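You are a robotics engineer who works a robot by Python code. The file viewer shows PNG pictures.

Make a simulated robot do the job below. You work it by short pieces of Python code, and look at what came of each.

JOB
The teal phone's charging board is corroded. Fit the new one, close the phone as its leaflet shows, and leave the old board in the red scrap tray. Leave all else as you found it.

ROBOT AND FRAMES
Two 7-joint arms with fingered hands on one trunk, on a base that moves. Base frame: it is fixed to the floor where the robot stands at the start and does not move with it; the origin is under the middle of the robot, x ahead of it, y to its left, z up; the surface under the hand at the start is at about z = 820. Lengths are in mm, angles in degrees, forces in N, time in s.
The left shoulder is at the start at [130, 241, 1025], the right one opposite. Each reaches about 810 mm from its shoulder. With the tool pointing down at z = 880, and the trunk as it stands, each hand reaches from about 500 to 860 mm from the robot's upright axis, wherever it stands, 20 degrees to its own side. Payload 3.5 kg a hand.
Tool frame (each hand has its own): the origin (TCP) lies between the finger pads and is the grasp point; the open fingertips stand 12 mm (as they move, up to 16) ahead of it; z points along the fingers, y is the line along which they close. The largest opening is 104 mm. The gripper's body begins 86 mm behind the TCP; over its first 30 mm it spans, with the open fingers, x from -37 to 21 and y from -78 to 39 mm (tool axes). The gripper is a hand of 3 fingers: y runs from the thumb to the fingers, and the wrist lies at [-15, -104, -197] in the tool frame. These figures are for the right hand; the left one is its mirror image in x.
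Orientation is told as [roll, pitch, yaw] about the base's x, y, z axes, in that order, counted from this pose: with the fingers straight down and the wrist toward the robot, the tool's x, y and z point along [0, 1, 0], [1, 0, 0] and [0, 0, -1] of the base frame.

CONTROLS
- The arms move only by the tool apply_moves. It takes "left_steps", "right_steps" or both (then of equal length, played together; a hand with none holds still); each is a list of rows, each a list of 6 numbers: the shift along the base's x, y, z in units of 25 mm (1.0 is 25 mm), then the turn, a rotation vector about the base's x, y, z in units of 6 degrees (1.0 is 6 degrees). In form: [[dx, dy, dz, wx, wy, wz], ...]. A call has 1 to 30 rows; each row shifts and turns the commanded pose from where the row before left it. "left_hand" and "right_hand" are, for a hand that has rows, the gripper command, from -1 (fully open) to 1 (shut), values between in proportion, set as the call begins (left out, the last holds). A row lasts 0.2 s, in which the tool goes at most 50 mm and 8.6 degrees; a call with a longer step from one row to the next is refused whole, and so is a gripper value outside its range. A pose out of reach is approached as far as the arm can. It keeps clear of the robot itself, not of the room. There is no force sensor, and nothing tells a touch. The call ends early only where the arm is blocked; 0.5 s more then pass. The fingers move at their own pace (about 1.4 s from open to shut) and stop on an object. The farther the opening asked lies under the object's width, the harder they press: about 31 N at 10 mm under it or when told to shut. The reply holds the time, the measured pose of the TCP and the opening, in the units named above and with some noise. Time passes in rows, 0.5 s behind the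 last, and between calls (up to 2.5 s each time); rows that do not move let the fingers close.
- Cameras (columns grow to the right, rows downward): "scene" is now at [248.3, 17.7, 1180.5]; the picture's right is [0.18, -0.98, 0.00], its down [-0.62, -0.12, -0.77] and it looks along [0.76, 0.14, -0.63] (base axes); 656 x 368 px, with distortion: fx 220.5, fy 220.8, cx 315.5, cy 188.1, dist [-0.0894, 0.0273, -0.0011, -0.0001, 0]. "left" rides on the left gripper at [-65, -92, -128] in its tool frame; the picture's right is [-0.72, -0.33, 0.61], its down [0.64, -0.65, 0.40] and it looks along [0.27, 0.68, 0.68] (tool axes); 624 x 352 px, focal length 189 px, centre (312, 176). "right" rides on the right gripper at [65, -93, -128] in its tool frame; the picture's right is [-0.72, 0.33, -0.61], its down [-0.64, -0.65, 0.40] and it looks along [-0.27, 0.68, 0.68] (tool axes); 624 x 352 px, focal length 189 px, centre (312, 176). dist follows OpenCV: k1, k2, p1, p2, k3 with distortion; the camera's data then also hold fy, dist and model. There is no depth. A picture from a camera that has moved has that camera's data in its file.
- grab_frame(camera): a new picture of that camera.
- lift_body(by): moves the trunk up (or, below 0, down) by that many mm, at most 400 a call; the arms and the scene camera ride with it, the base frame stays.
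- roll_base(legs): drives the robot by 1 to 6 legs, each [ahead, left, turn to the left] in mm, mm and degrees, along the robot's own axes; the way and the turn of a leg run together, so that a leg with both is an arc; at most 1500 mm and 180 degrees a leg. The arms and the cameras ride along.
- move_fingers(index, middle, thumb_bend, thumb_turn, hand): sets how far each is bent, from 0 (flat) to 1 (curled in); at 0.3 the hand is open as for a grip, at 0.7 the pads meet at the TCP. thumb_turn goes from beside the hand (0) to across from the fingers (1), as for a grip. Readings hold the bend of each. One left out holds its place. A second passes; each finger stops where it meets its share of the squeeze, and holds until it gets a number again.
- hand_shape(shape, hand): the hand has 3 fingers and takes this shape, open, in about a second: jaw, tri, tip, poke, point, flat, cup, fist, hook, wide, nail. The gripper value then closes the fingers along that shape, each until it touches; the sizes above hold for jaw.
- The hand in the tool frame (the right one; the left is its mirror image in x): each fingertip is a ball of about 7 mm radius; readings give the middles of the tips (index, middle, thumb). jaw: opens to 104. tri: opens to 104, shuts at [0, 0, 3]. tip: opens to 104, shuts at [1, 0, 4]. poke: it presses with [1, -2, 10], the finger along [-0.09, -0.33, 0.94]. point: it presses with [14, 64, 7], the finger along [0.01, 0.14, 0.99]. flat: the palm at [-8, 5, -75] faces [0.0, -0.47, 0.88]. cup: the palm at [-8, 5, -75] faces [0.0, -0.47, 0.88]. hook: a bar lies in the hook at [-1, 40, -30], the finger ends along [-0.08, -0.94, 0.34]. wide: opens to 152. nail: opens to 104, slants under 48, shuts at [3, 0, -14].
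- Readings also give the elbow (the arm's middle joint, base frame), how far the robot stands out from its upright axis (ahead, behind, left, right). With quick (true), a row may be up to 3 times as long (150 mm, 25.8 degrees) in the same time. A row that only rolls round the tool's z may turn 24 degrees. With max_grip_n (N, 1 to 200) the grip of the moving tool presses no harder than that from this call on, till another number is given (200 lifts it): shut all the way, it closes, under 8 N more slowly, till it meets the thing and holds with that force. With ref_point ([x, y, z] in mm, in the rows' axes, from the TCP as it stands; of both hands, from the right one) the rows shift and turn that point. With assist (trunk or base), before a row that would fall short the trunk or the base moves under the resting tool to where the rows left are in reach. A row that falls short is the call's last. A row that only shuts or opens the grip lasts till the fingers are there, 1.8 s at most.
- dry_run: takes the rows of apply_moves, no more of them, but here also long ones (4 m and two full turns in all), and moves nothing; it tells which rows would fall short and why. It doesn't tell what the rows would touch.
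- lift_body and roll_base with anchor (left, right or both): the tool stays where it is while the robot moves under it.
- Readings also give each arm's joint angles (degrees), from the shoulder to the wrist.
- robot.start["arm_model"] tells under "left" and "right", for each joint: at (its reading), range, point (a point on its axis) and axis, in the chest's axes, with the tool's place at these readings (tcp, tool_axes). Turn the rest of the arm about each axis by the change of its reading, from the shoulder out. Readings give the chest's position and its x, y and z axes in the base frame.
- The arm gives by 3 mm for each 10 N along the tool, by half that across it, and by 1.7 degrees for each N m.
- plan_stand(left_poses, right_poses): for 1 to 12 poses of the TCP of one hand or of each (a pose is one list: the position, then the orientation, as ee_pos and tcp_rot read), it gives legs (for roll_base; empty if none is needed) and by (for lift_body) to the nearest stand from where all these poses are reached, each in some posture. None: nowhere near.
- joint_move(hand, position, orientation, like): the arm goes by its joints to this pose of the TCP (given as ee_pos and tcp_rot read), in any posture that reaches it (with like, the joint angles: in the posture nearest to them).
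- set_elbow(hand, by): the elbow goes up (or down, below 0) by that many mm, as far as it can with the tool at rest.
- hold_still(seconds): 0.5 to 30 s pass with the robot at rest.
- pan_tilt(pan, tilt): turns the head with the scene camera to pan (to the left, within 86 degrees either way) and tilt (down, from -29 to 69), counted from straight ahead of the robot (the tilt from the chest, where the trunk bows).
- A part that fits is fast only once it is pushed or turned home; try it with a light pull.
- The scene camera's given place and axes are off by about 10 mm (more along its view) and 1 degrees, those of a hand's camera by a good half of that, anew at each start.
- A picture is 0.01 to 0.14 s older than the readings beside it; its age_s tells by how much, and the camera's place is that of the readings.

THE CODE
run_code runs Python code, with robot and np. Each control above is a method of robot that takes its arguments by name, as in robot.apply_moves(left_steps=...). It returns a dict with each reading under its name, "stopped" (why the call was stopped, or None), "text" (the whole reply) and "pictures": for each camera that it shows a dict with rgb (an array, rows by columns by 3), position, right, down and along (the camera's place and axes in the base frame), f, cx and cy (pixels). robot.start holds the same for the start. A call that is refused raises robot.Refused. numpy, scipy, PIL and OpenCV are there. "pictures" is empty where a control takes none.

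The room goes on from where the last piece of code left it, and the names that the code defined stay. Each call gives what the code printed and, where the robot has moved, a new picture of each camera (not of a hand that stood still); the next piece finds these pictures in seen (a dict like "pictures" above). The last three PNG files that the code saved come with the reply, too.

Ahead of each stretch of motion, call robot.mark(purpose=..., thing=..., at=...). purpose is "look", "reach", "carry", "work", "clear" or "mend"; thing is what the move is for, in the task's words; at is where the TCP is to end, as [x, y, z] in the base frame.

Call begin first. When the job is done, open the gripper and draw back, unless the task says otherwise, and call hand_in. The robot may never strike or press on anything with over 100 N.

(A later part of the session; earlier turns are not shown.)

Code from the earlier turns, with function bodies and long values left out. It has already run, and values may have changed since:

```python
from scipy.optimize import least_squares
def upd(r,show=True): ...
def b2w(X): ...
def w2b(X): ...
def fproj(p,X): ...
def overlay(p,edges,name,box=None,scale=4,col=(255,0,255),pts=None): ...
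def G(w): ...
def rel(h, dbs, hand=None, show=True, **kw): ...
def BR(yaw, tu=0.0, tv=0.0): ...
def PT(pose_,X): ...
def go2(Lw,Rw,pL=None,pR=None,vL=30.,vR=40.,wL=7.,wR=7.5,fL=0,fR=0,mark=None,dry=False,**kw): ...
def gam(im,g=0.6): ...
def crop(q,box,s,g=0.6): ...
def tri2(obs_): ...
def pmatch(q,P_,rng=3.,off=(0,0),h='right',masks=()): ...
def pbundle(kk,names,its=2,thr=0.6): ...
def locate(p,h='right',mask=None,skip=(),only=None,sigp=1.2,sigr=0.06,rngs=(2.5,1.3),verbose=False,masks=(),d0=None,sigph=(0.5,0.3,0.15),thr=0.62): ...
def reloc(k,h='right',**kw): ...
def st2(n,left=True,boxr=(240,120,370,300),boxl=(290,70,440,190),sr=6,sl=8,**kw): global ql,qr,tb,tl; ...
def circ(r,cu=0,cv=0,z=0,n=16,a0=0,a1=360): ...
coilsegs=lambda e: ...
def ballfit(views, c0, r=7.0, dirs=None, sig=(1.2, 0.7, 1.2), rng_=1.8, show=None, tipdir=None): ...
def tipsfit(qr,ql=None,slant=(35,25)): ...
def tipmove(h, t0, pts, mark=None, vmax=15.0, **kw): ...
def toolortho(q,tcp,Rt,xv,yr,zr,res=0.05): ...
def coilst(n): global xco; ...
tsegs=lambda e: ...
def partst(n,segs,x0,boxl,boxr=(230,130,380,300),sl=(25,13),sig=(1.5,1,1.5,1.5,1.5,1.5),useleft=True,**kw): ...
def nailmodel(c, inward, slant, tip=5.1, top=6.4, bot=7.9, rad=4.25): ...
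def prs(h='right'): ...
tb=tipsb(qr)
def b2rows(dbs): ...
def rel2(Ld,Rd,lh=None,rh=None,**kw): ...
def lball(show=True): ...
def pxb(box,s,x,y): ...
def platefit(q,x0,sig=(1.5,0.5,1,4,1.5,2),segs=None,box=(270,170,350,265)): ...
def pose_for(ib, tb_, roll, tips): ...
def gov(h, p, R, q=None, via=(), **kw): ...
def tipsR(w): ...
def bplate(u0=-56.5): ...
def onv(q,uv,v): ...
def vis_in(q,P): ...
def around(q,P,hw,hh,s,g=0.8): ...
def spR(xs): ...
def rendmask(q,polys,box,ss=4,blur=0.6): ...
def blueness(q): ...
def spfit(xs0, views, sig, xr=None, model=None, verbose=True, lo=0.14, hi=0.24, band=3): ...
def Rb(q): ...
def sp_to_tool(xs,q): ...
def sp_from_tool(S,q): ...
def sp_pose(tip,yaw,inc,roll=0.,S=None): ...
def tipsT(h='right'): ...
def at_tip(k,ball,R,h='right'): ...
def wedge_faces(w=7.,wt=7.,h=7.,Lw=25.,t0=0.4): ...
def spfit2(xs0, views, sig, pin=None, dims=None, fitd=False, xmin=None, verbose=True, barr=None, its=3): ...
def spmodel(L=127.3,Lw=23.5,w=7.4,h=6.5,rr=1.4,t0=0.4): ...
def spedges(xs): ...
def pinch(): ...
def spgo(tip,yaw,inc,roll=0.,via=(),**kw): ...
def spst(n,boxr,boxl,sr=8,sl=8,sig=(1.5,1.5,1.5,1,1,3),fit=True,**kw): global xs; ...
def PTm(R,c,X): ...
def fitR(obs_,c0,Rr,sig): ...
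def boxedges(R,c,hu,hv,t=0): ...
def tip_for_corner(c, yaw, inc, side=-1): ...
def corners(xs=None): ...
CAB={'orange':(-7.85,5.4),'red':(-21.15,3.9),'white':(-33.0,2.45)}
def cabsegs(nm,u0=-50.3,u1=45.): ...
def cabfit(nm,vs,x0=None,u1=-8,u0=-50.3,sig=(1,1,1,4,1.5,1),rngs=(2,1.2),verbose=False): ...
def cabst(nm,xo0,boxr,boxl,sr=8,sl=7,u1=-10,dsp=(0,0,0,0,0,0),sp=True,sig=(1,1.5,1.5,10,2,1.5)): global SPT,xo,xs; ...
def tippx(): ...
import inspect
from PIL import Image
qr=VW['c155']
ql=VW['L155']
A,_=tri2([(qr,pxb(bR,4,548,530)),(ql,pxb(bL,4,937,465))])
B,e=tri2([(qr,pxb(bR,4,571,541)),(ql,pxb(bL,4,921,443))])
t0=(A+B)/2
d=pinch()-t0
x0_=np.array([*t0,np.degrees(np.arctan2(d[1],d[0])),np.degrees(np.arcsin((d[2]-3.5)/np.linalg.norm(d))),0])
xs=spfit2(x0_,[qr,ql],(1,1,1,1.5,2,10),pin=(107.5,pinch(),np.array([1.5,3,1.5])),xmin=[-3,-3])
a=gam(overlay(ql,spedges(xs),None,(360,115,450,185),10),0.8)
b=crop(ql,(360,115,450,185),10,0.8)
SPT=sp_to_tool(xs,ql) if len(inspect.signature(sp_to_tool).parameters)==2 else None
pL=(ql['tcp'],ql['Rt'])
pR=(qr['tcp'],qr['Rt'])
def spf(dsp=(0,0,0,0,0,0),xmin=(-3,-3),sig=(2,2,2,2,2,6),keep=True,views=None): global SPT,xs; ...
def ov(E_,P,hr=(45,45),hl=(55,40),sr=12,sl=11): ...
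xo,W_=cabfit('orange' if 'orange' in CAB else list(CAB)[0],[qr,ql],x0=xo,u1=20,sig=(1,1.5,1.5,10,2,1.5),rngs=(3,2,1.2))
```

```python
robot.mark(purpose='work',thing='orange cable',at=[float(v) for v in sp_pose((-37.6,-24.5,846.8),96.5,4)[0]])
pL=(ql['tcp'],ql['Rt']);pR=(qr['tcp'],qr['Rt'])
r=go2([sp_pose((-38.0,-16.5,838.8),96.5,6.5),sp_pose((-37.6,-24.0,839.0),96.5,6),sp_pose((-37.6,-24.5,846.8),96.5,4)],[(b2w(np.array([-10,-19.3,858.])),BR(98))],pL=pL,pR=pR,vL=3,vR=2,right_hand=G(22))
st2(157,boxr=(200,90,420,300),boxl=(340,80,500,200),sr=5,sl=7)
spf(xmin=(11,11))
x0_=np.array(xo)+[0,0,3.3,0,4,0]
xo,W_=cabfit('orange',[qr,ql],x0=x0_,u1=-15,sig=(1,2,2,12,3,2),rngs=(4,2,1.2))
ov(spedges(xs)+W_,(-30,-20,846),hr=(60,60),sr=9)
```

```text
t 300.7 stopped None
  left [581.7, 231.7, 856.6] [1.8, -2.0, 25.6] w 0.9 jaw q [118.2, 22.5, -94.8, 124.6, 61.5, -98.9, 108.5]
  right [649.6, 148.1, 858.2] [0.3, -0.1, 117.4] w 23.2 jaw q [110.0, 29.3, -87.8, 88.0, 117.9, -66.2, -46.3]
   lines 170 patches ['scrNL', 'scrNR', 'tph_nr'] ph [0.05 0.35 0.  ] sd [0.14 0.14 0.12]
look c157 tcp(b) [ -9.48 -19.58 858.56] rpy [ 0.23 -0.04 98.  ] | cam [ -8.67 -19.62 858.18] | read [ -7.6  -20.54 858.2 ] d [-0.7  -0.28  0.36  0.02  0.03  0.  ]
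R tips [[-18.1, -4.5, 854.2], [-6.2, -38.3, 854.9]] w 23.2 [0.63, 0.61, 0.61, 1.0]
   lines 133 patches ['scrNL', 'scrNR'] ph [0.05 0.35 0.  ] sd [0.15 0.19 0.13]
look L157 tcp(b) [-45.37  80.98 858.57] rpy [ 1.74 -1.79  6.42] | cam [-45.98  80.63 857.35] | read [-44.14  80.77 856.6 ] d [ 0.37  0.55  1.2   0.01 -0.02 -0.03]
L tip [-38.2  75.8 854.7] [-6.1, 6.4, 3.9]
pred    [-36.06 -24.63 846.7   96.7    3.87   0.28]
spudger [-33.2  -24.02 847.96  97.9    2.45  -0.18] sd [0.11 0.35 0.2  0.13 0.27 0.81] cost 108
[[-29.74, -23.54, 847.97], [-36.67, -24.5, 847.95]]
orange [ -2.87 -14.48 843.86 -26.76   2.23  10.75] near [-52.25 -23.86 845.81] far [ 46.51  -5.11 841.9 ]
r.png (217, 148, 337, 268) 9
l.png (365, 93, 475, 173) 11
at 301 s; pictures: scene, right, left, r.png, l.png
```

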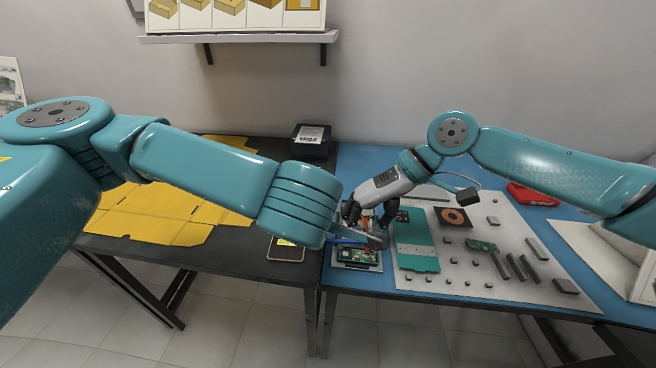

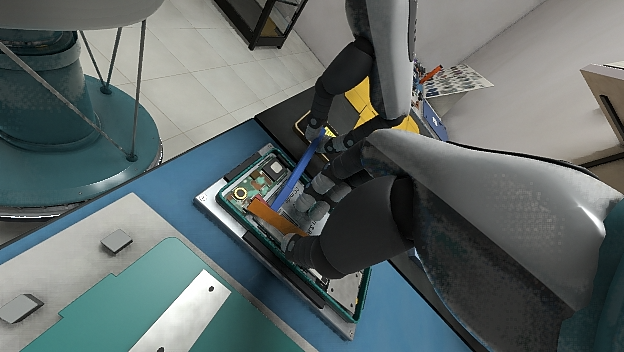

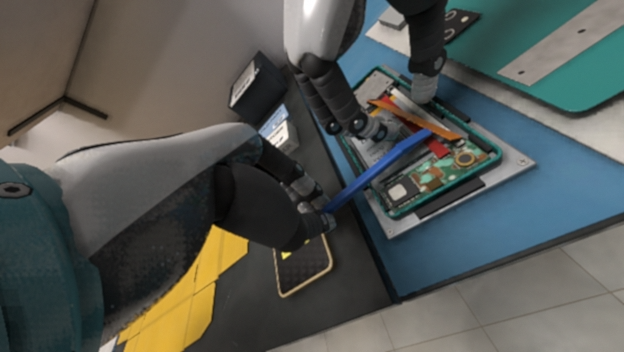

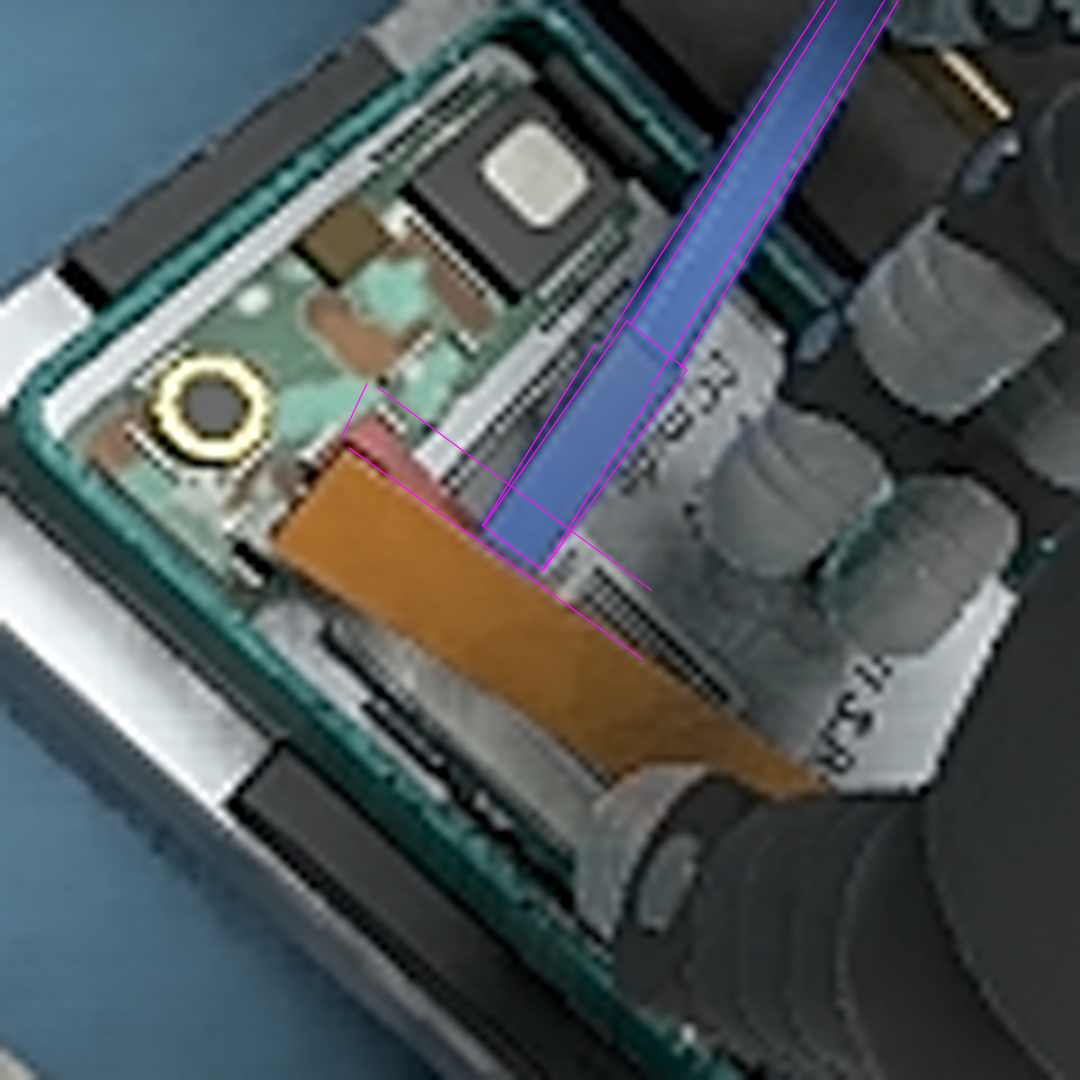

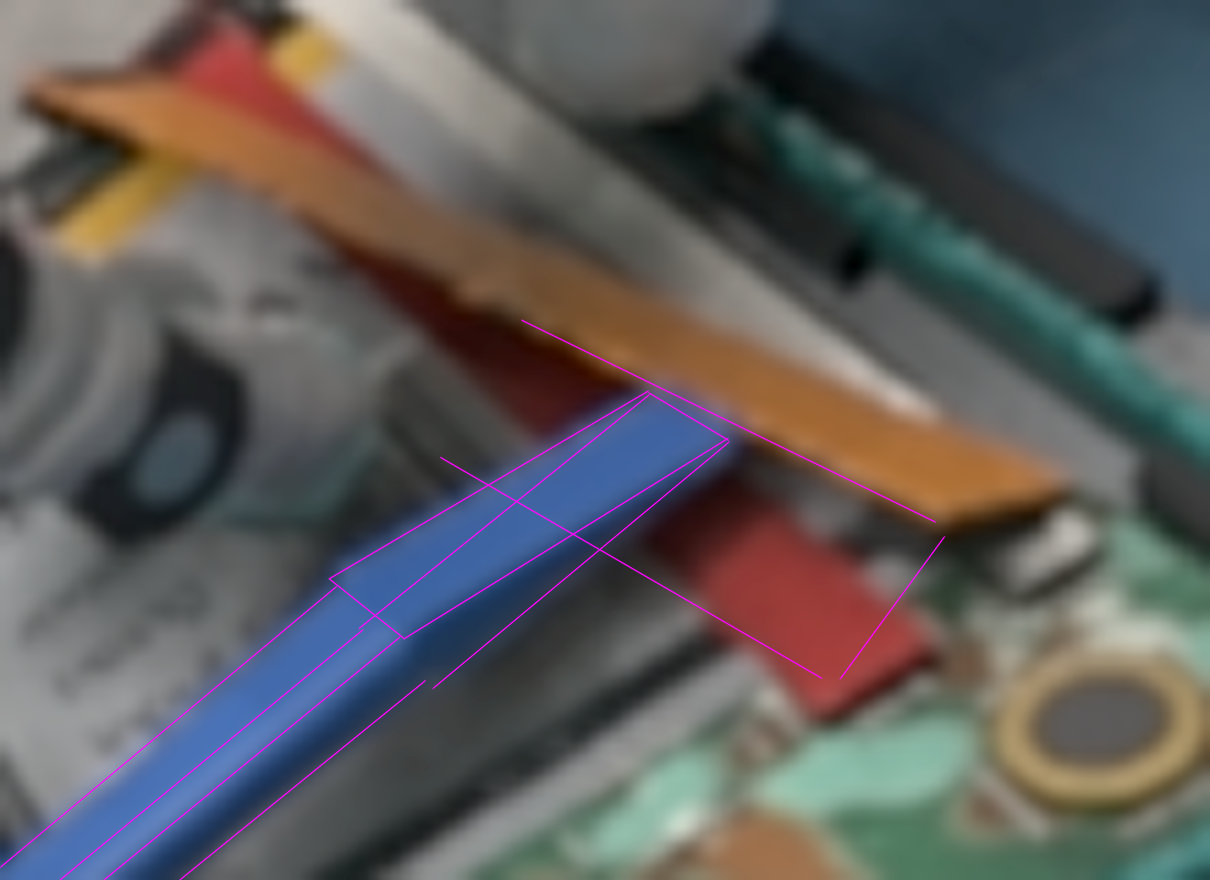

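```python
bR=(217,148,337,268);bL=(365,93,475,173)
print(tri2([(qr,pxb(bR,9,350,447)),(ql,pxb(bL,11,945,530))]),tri2([(qr,pxb(bR,9,272,537)),(ql,pxb(bL,11,1068,487))]))
obs_=[(qr,pxb(bR,9,350,447),(-50.3,5.4,0)),(ql,pxb(bL,11,945,530),(-50.3,5.4,0)),(qr,pxb(bR,9,272,537),(-50.3,-5.4,0)),(ql,pxb(bL,11,1068,487),(-50.3,-5.4,0)),(ql,pxb(bL,11,25,80),(50.3,5.4,0))]
def fitp(obs_,x0,sig):
    x0=np.array(x0,float)
    def f(v): return np.concatenate([(fproj(q,PT(v,X))[0]-uv)/0.4 for q,uv,X in obs_]+[(v-x0)/np.array(sig)])
    s=least_squares(f,x0);print('fit',s.x.round(2),'res',(s.fun[:-6]*0.4).round(1));return s.x
xo=fitp(obs_,[-2,-21,844,25,4,12],(3,3,3,30,5,5))
xo,W_=cabfit('orange',[qr,ql],x0=xo,u1=-15,sig=(0.5,1,1,6,1,1),rngs=(1.5,1))
for uu in (-50.3,-30,-16,-8,0,25,50.3): print(uu,w2b(PT(xo,[[uu,5.4,0],[uu,-5.4,0]])).round(1).tolist())
ov(spedges(xs)+W_,(-30,-20,846),hr=(60,60),sr=9)
```

```text
(array([-50.5 , -28.32, 847.79]), [0.39, 0.39]) (array([-49.21, -36.13, 841.63]), [0.07, 0.07])
fit [ -0.53 -22.92 842.58  41.08   2.4   10.73] res [-0.3 -0.3 -0.9 -0.4 -0.6  0.3  0.4  0.3 -0.2 -0. ]
orange [ -0.47 -22.75 842.75  39.71   2.07  11.43] near [-49.74 -32.71 844.57] far [ 48.8  -12.79 840.93]
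-50.3 [[-50.4, -28.6, 848.0], [-49.0, -36.8, 841.1]]
-30 [[-30.6, -24.6, 847.3], [-29.2, -32.8, 840.4]]
-16 [[-16.8, -21.8, 846.8], [-15.4, -30.0, 839.9]]
-8 [[-9.0, -20.2, 846.5], [-7.6, -28.4, 839.6]]
0 [[-1.2, -18.7, 846.2], [0.2, -26.8, 839.3]]
25 [[23.3, -13.7, 845.3], [24.7, -21.9, 838.4]]
50.3 [[48.1, -8.7, 844.4], [49.5, -16.9, 837.5]]
r.png (217, 148, 337, 268) 9
l.png (365, 93, 475, 173) 11
at 301 s; pictures: r.png, l.png
```

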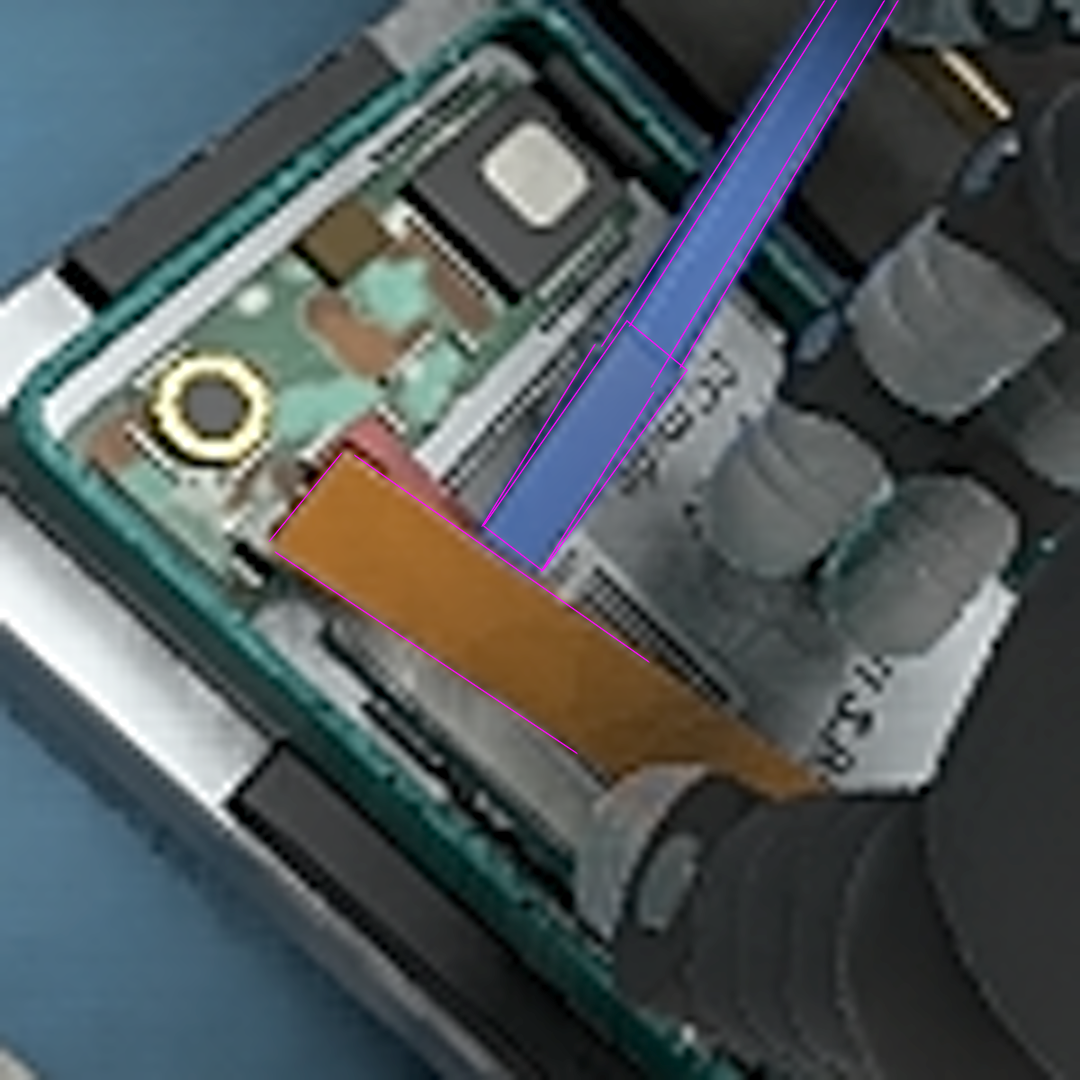

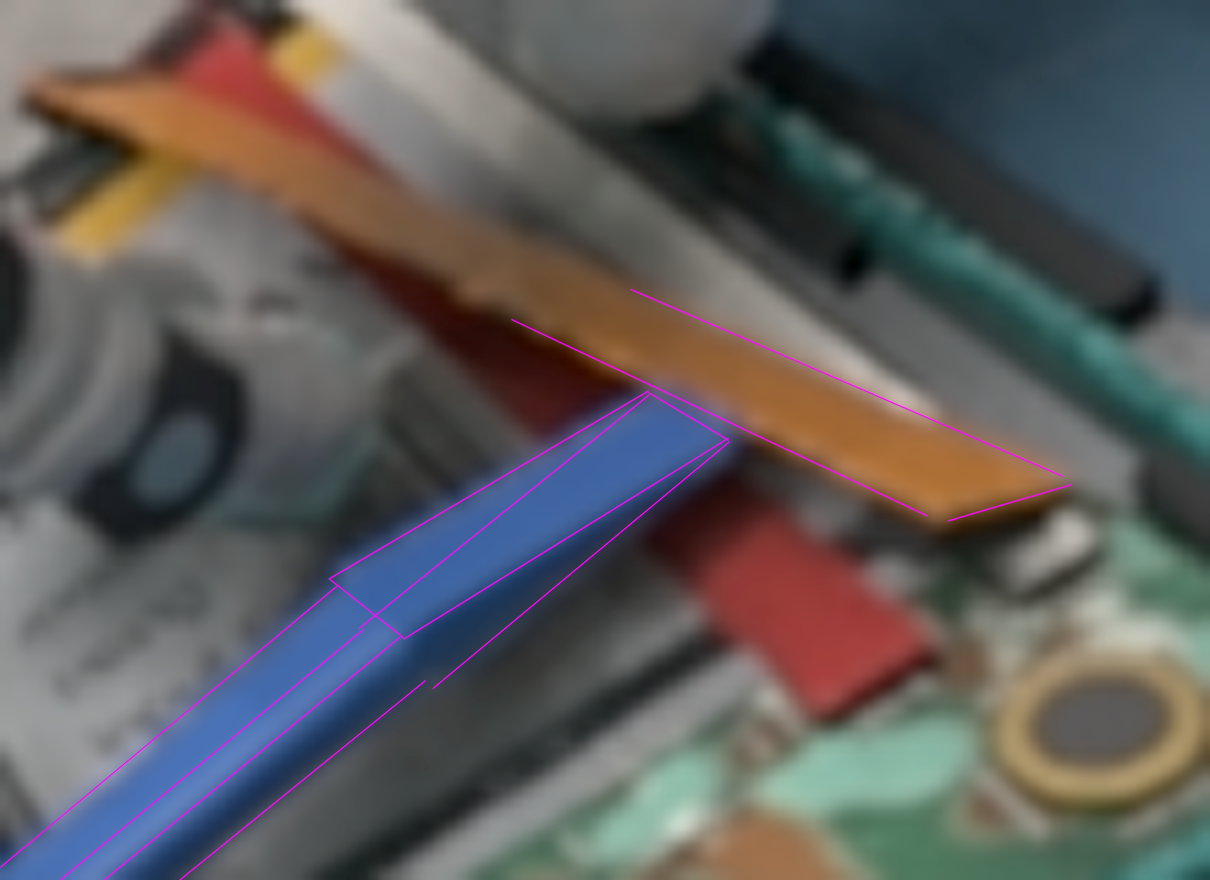

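```python
print(tipsT())
r=gov('right',b2w(np.array([-9.3,-22.4,849.0])),BR(101.3),via=[(b2w(np.array([-9.3,-22.4,857.])),BR(100)),(b2w(np.array([-9.3,-22.4,855.])),BR(101.3))],vmax=2.5,hand=G(11),mark=('reach','orange cable'),max_grip_n=5)
st2(158,boxr=(230,140,350,260),boxl=(340,70,480,180),sr=9,sl=8)
print(tb.round(1))
```

```text
[[  6.4  16.1   4.4]
 [-11.3  18.2   3.8]
 [ -0.7 -19.    3.6]]
t 302.5 [ -6.89 -21.85 849.3 ] [-0.2, 0.0, 120.8] w 11.0 [[5.1, 13.5, 4.4], [-11.3, 12.5, 3.7], [-0.3, -13.9, 3.3]] [0.66, 0.66, 0.66, 1.0]
   lines 172 patches ['scrNL', 'scrNR', 'tph_nr'] ph [0.05 0.35 0.  ] sd [0.13 0.13 0.13]
look c158 tcp(b) [ -8.92 -21.32 849.11] rpy [ -0.27  -0.06 101.45] | cam [ -7.96 -21.26 849.58] | read [ -6.89 -21.85 849.3 ] d [-0.85 -0.41 -0.5   0.02  0.02 -0.  ]
R tips [[-16.6, -9.1, 844.7], [-5.9, -34.9, 845.8]] w 11.0 [0.66, 0.66, 0.66, 1.0]
   lines 130 patches ['scrNL', 'scrNR'] ph [0.05 0.35 0.  ] sd [0.15 0.2  0.13]
look L158 tcp(b) [-45.35  81.04 858.6 ] rpy [ 1.75 -1.79  6.42] | cam [-45.96  80.65 857.37] | read [-44.11  80.55 856.7 ] d [ 0.39  0.59  1.22  0.   -0.01 -0.02]
L tip [-38.5  74.5 855.2] [-7.4, 6.0, 3.4]
[[-16.6  -9.1 844.7]
 [ -0.3  -6.8 845.5]
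 [ -5.9 -34.9 845.8]]
at 302 s; pictures: scene, right, r.png, l.png
```

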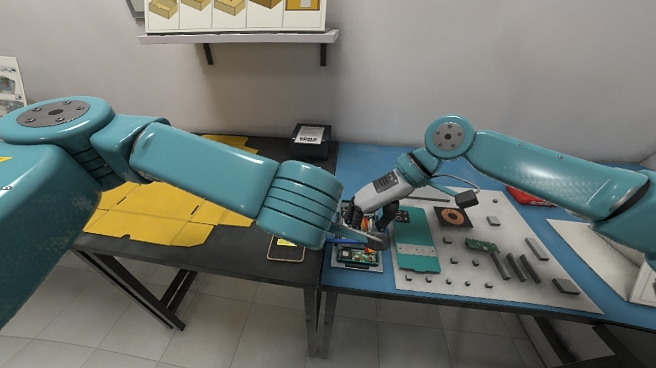

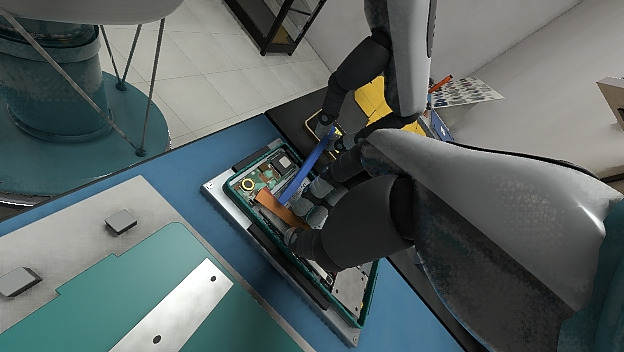

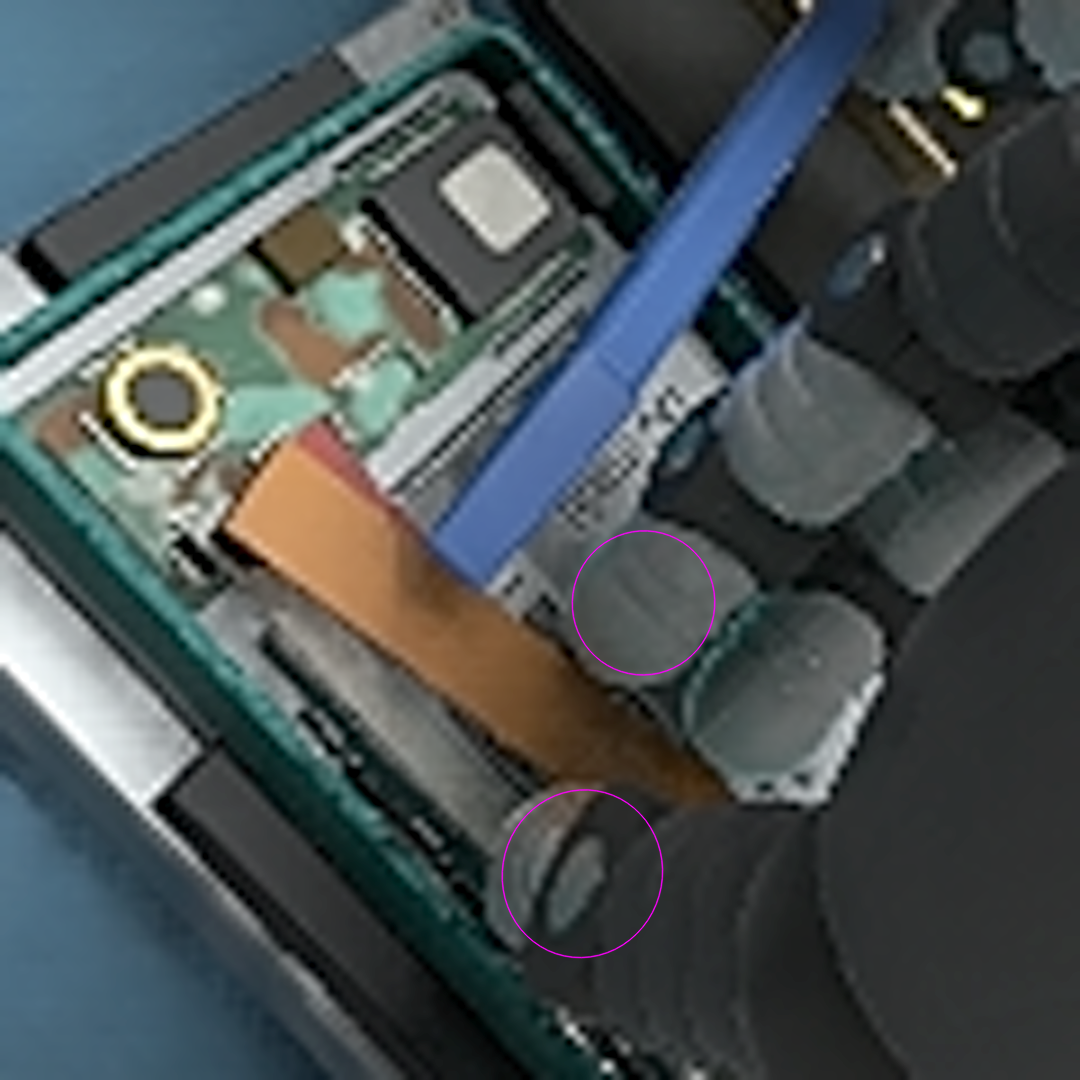

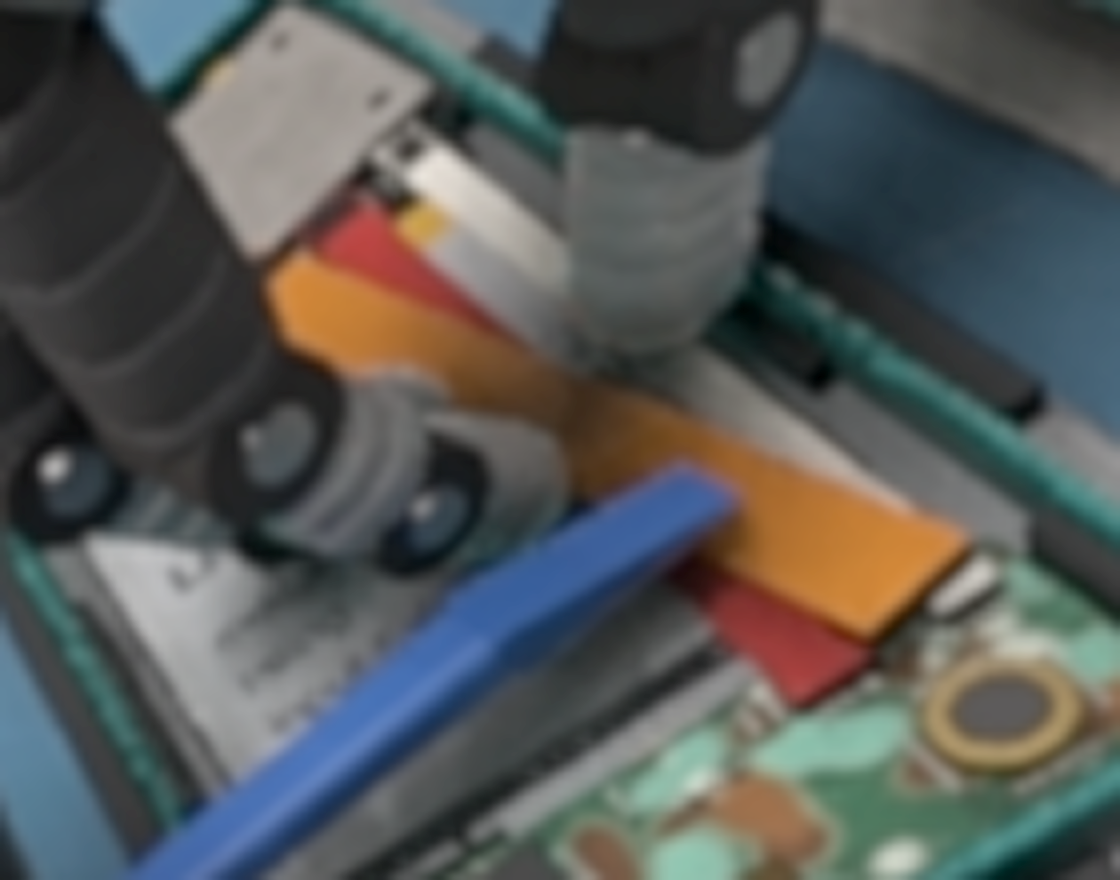

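```python
bR=(230,140,350,260);bL=(340,70,480,180)
obs_=[(qr,pxb(bR,9,295,440),(-50.3,5.4,0)),(ql,pxb(bL,8,868,638),(-50.3,5.4,0)),(qr,pxb(bR,9,222,525),(-50.3,-5.4,0)),(ql,pxb(bL,8,972,540),(-50.3,-5.4,0)),(ql,pxb(bL,8,305,250),(50.3,-5.4,0))]
xo=fitp(obs_,[-2,-20,840.5,0,2,11],(3,3,3,30,5,5))
xo,W_=cabfit('orange',[qr,ql],x0=xo,u1=-15,sig=(0.5,1,1,6,1,1),rngs=(1.5,1))
for uu in (-50.3,-30,-16,-6,0,25,50.3): print(uu,w2b(PT(xo,[[uu,5.4,0],[uu,-5.4,0]])).round(1).tolist())
print('index DIP',tri2([(qr,pxb(bR,9,678,447)),(ql,pxb(bL,8,437,520))]),'PIP',tri2([(qr,pxb(bR,9,860,265)),(ql,pxb(bL,8,278,447))]),'thumb IP',tri2([(qr,pxb(bR,9,578,880)),(ql,pxb(bL,8,768,62))]))
```

```text
fit [ -1.02 -21.5  837.14  -0.9    5.36  10.16] res [-0.9 -0.1 -0.6 -0.4 -0.1 -0.1 -0.   0.  -0.1 -0. ]
orange [ -1.31 -21.05 837.96  -0.26   4.97  10.42] near [-50.6  -30.12 842.32] far [ 47.97 -11.99 833.6 ]
-50.3 [[-51.6, -24.8, 842.3], [-49.6, -35.4, 842.3]]
-30 [[-31.7, -21.1, 840.5], [-29.7, -31.8, 840.6]]
-16 [[-18.0, -18.6, 839.3], [-16.0, -29.2, 839.4]]
-6 [[-8.2, -16.8, 838.5], [-6.2, -27.4, 838.5]]
0 [[-2.3, -15.7, 837.9], [-0.3, -26.4, 838.0]]
25 [[22.2, -11.2, 835.8], [24.2, -21.9, 835.8]]
50.3 [[47.0, -6.7, 833.6], [49.0, -17.3, 833.6]]
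index DIP (array([-27.  ,  -4.98, 858.84]), [0.15, 0.15]) PIP (array([-30.73,   2.59, 883.17]), [0.13, 0.13]) thumb IP (array([-13.1 , -47.99, 866.02]), [0.22, 0.22])
at 302 s; pictures: none, as the robot has not moved
```

```python
for pz in (1.0,2.0,3.0):
    xo=fitp(obs_,[-2,-20,842.2-pz*0.88,0,pz,11],(3,3,0.3,30,0.2,5))
    print(w2b(PT(xo,[[-50.3,0,0],[50.3,0,0]])).round(1).tolist())
xo=fitp(obs_[:4],[-2,-20,840.3,0,2.2,11],(3,3,0.5,30,0.3,5))
xo,W_=cabfit('orange',[qr,ql],x0=xo,u1=0,sig=(0.5,1,0.5,6,0.5,1),rngs=(1.5,1))
E_=[(a,b) for a,b in zip(PT(xo,[[-50.3,5.4,0],[50.3,5.4,0],[50.3,-5.4,0],[-50.3,-5.4,0]]),PT(xo,[[50.3,5.4,0],[50.3,-5.4,0],[-50.3,-5.4,0],[-50.3,5.4,0]]))]
Image.fromarray(gam(overlay(ql,E_,None,(350,75,470,165),10),0.8)).save('l.png')
Image.fromarray(gam(overlay(qr,E_,None,(240,170,370,300),8),0.8)).save('r.png')
```

```text
fit [ -1.18 -21.12 840.21  11.28   1.77  10.57] res [-0.7 -0.8 -0.5 -1.1 -0.9  0.   0.4  1.4 -2.7 -2.6]
[[-50.6, -30.3, 841.8], [48.2, -11.9, 838.7]]
fit [ -1.14 -21.19 839.54   8.49   2.6   10.49] res [-0.7 -0.7 -0.5 -0.9 -0.7 -0.   0.3  1.  -2.1 -2. ]
[[-50.5, -30.3, 841.8], [48.3, -12.0, 837.3]]
fit [ -1.1  -21.27 838.87   5.69   3.41  10.4 ] res [-0.7 -0.5 -0.6 -0.8 -0.5 -0.1  0.3  0.7 -1.5 -1.4]
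[[-50.5, -30.3, 841.9], [48.3, -12.2, 835.9]]
fit [ -0.98 -20.78 840.05  -0.31   2.12  10.95] res [-0.9 -0.2 -0.5 -0.5 -0.  -0.1 -0.1 -0. ]
orange [ -1.37 -19.6  840.32  -0.29   1.95  12.33] near [-50.48 -30.34 842.03] far [ 47.74  -8.87 838.61]
at 302 s; pictures: l.png, r.png
```

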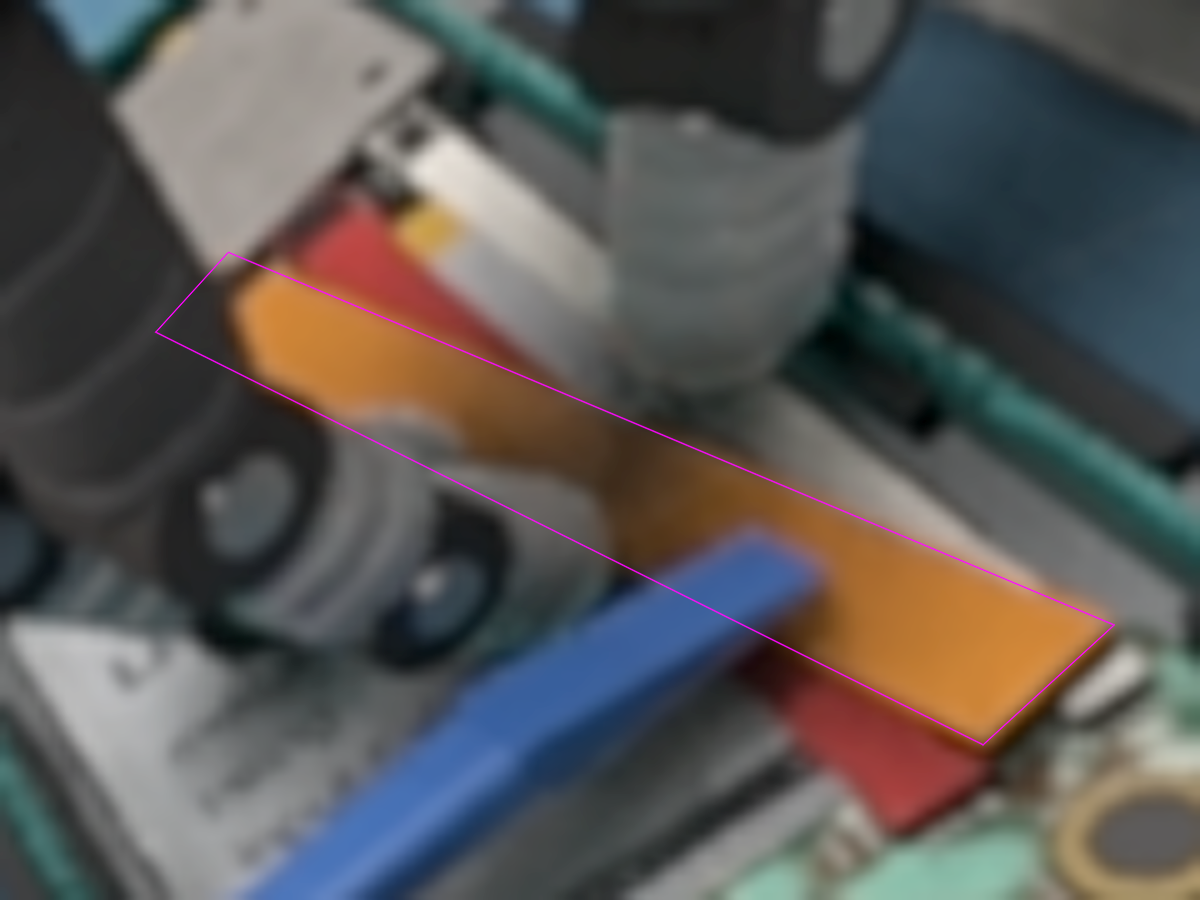

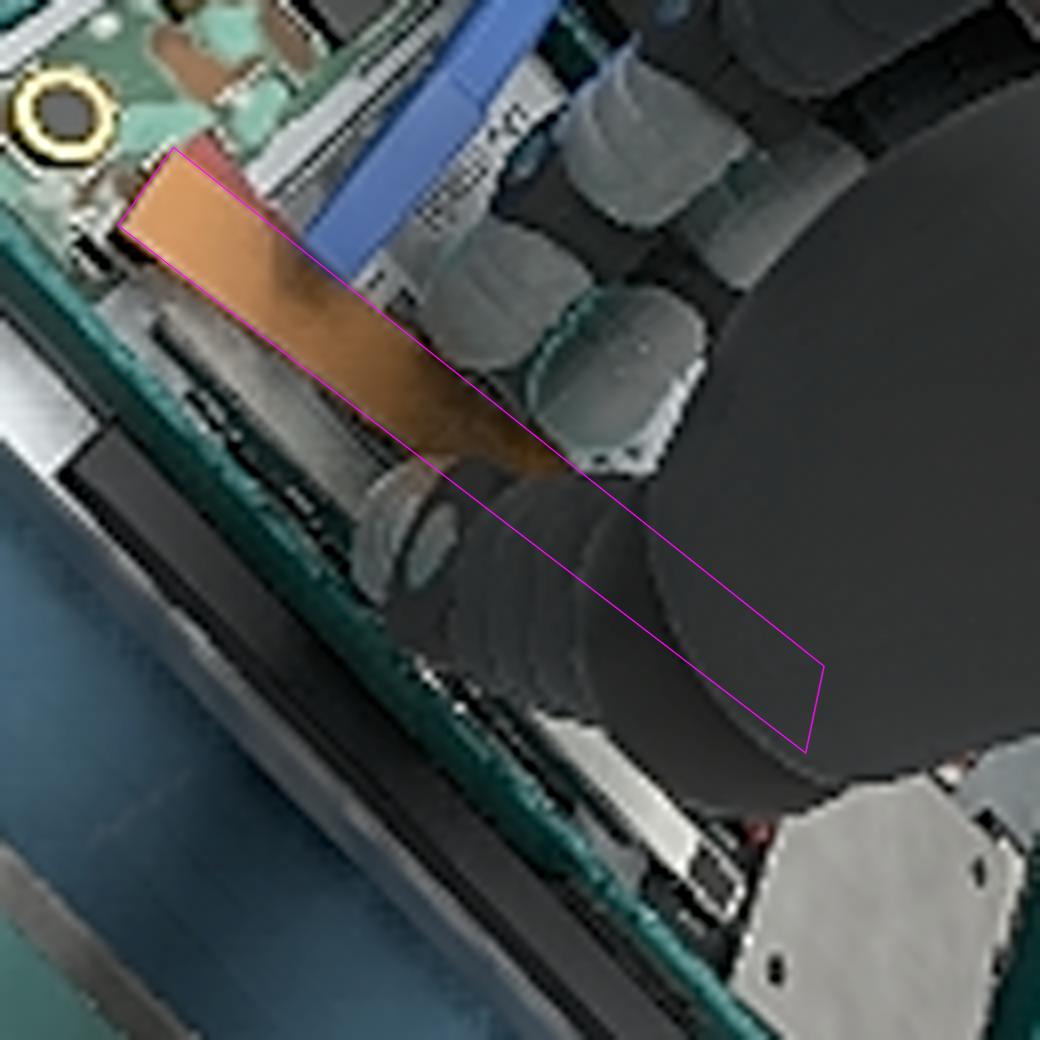

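```python
robot.mark(purpose='reach',thing='orange cable',at=[float(v) for v in b2w(np.array([-8.9,-21.2,847.7]))])
rel('right',[(0,0.1,-1.5,0,0,0.8),(0,0,0)],show=True)
rel('right',[(0,0,0)],hand=1,max_grip_n=3)
st2(159,boxr=(230,140,350,260),boxl=(340,70,480,180),sr=9,sl=8)
print(tb.round(1))
xo,W_=cabfit('orange',[qr,ql],x0=xo,u1=-15,sig=(0.5,1,1,6,1,1),rngs=(2,1))
```

```text
t 302.9 stop None [ -7.35 -21.05 847.9 ] [-0.3, -0.2, 121.2] w 11.0 [[5.7, 12.0, 3.7], [-11.3, 12.5, 3.7], [-0.6, -12.6, 2.6]]
t 303.8 stop None [ -7.12 -22.83 846.4 ] [-0.3, -0.2, 121.2] w 4.1 [[6.7, 7.4, 4.0], [-11.2, 8.2, 3.8], [0.1, -10.8, 3.2]]
   lines 170 patches ['scrNL', 'scrNR', 'tph_nr'] ph [0.05 0.35 0.  ] sd [0.13 0.13 0.13]
look c159 tcp(b) [ -8.87 -21.74 848.5 ] rpy [ -0.32  -0.07 101.93] | cam [ -7.78 -21.73 848.24] | read [ -7.12 -22.83 846.4 ] d [-0.99 -0.42  0.23  0.02  0.01  0.01]
R tips [[-16.9, -15.9, 844.5], [-6.7, -32.3, 845.3]] w 4.1 [0.7, 0.69, 0.67, 1.0]
   lines 130 patches ['scrNL', 'scrNR', 'bmod'] ph [ 0.03  0.08 -0.  ] sd [0.15 0.2  0.13]
look L159 tcp(b) [-45.44  80.89 858.57] rpy [ 1.76 -1.79  6.43] | cam [-46.02  80.47 857.38] | read [-44.18  80.36 856.7 ] d [ 0.36  0.61  1.19 -0.   -0.01 -0.01]
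L tip [-38.6  74.3 855.1] [-7.4, 6.0, 3.4]
[[-16.9 -15.9 844.5]
 [  0.4 -11.4 844.8]
 [ -6.7 -32.3 845.3]]
orange [ -1.91 -20.12 841.1    5.32   2.31  12.37] near [-51.01 -30.88 843.12] far [ 47.18  -9.35 839.07]
at 304 s; pictures: scene, right, r.png, l.png
```

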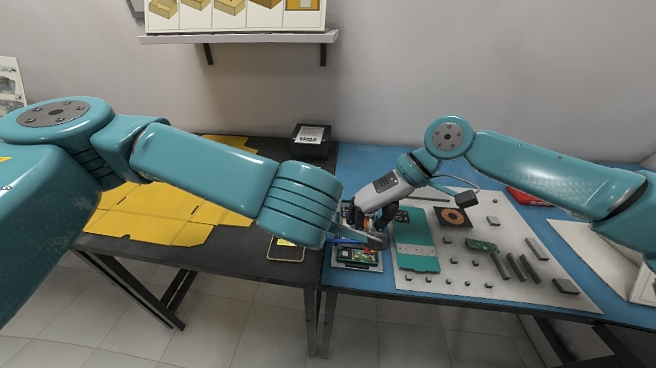

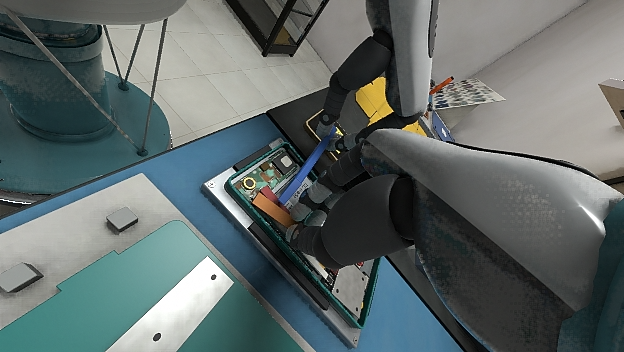

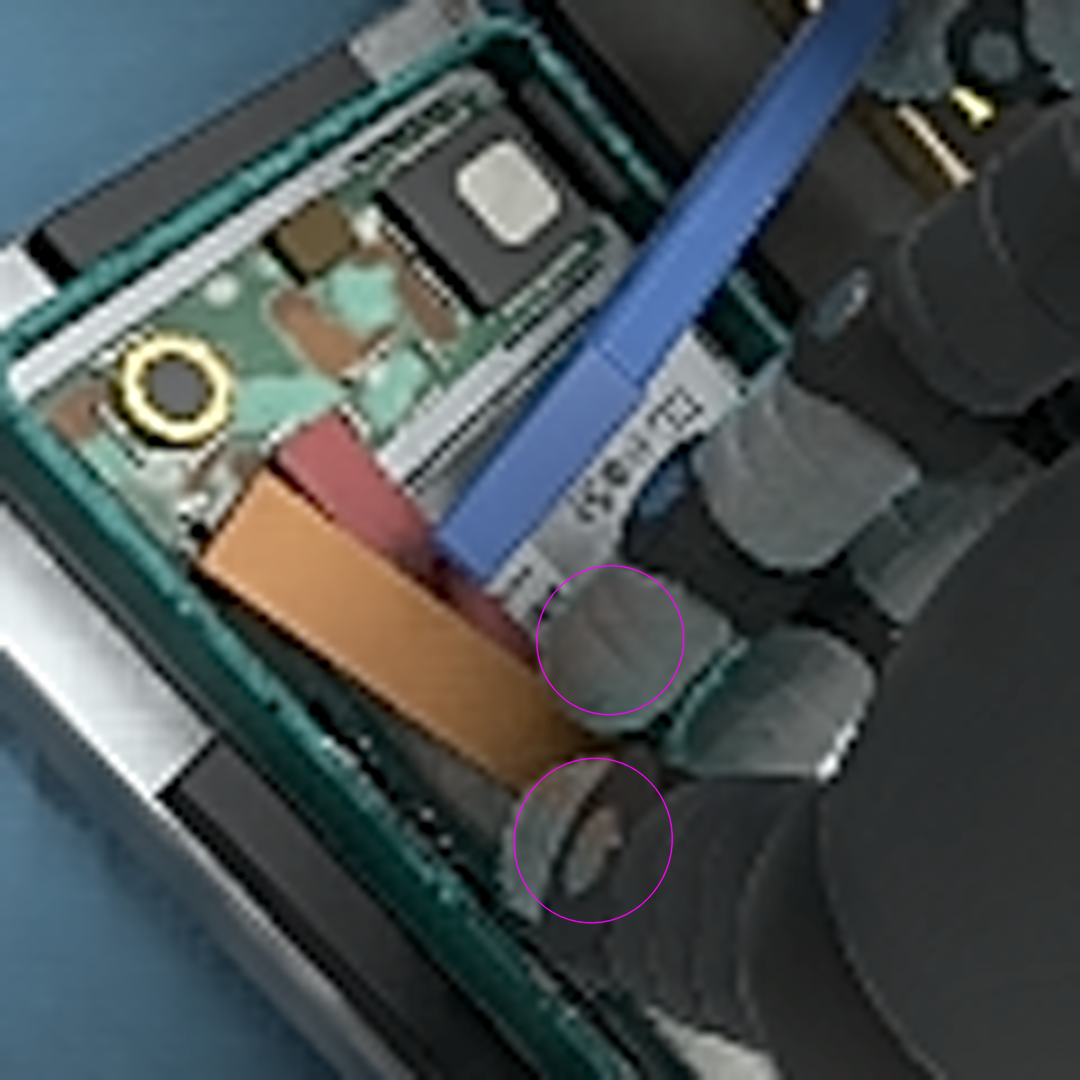

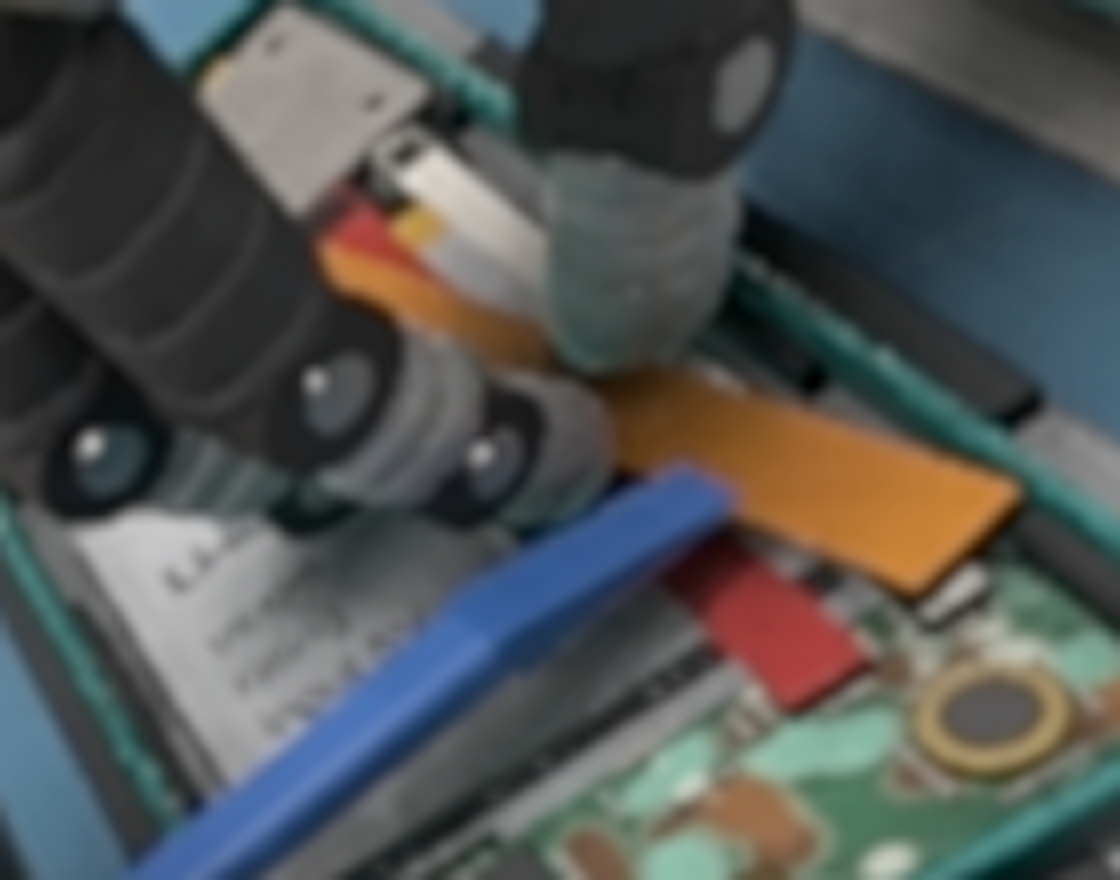

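```python
robot.mark(purpose='carry',thing='orange cable',at=[float(v) for v in b2w(np.array([-11,-21.5,857.]))])
rel2([(-0.5,4,0),(-0.5,4,0),(0,2,0)],[(0,0,2),(-1,0,3),(-1,0,3)])
st2(160,boxr=(230,140,350,260),boxl=(340,70,480,180),sr=9,sl=8)
```

```text
t 304.9 [-47.15  91.25 856.  ] [1.8, -2.0, 25.6] w 0.9 [[-7.4, 6.0, 3.4], [8.0, 6.3, 4.4], [-2.0, -9.0, 2.4]] [0.7, 0.7, 0.67, 1.0]
t 304.9 [-11.08 -23.25 855.4 ] [-0.2, -0.2, 121.3] w 0.2 [[6.7, 4.4, 4.7], [-10.9, 5.1, 3.6], [0.3, -6.9, 3.4]] [0.68, 0.71, 0.7, 1.0]
   lines 172 patches ['scrNL', 'scrNR', 'tph_nr'] ph [0.05 0.35 0.  ] sd [0.13 0.13 0.11]
look c160 tcp(b) [-11.91 -21.55 856.15] rpy [ -0.29  -0.09 101.96] | cam [-11.2  -22.08 856.05] | read [-11.08 -23.25 855.4 ] d [-0.88  0.35  0.17 -0.04  0.01 -0.03]
R tips [[-19.4, -18.6, 851.4], [-10.8, -28.4, 852.7]] w 0.2 [0.68, 0.71, 0.7, 1.0]
   lines 127 patches ['scrNL', 'scrNR', 'bLi', 'bmod'] ph [ 0.1  -0.04  0.  ] sd [0.15 0.19 0.14]
look L160 tcp(b) [-46.12  91.42 858.53] rpy [ 1.72 -1.76  6.41] | cam [-46.48  91.39 856.49] | read [-47.15  91.25 856.  ] d [ 0.33  0.15  2.04 -0.01 -0.01  0.02]
L tip [-39.2  84.9 855.1] [-7.4, 6.0, 3.4]
at 305 s; pictures: scene, right, left, r.png, l.png
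```

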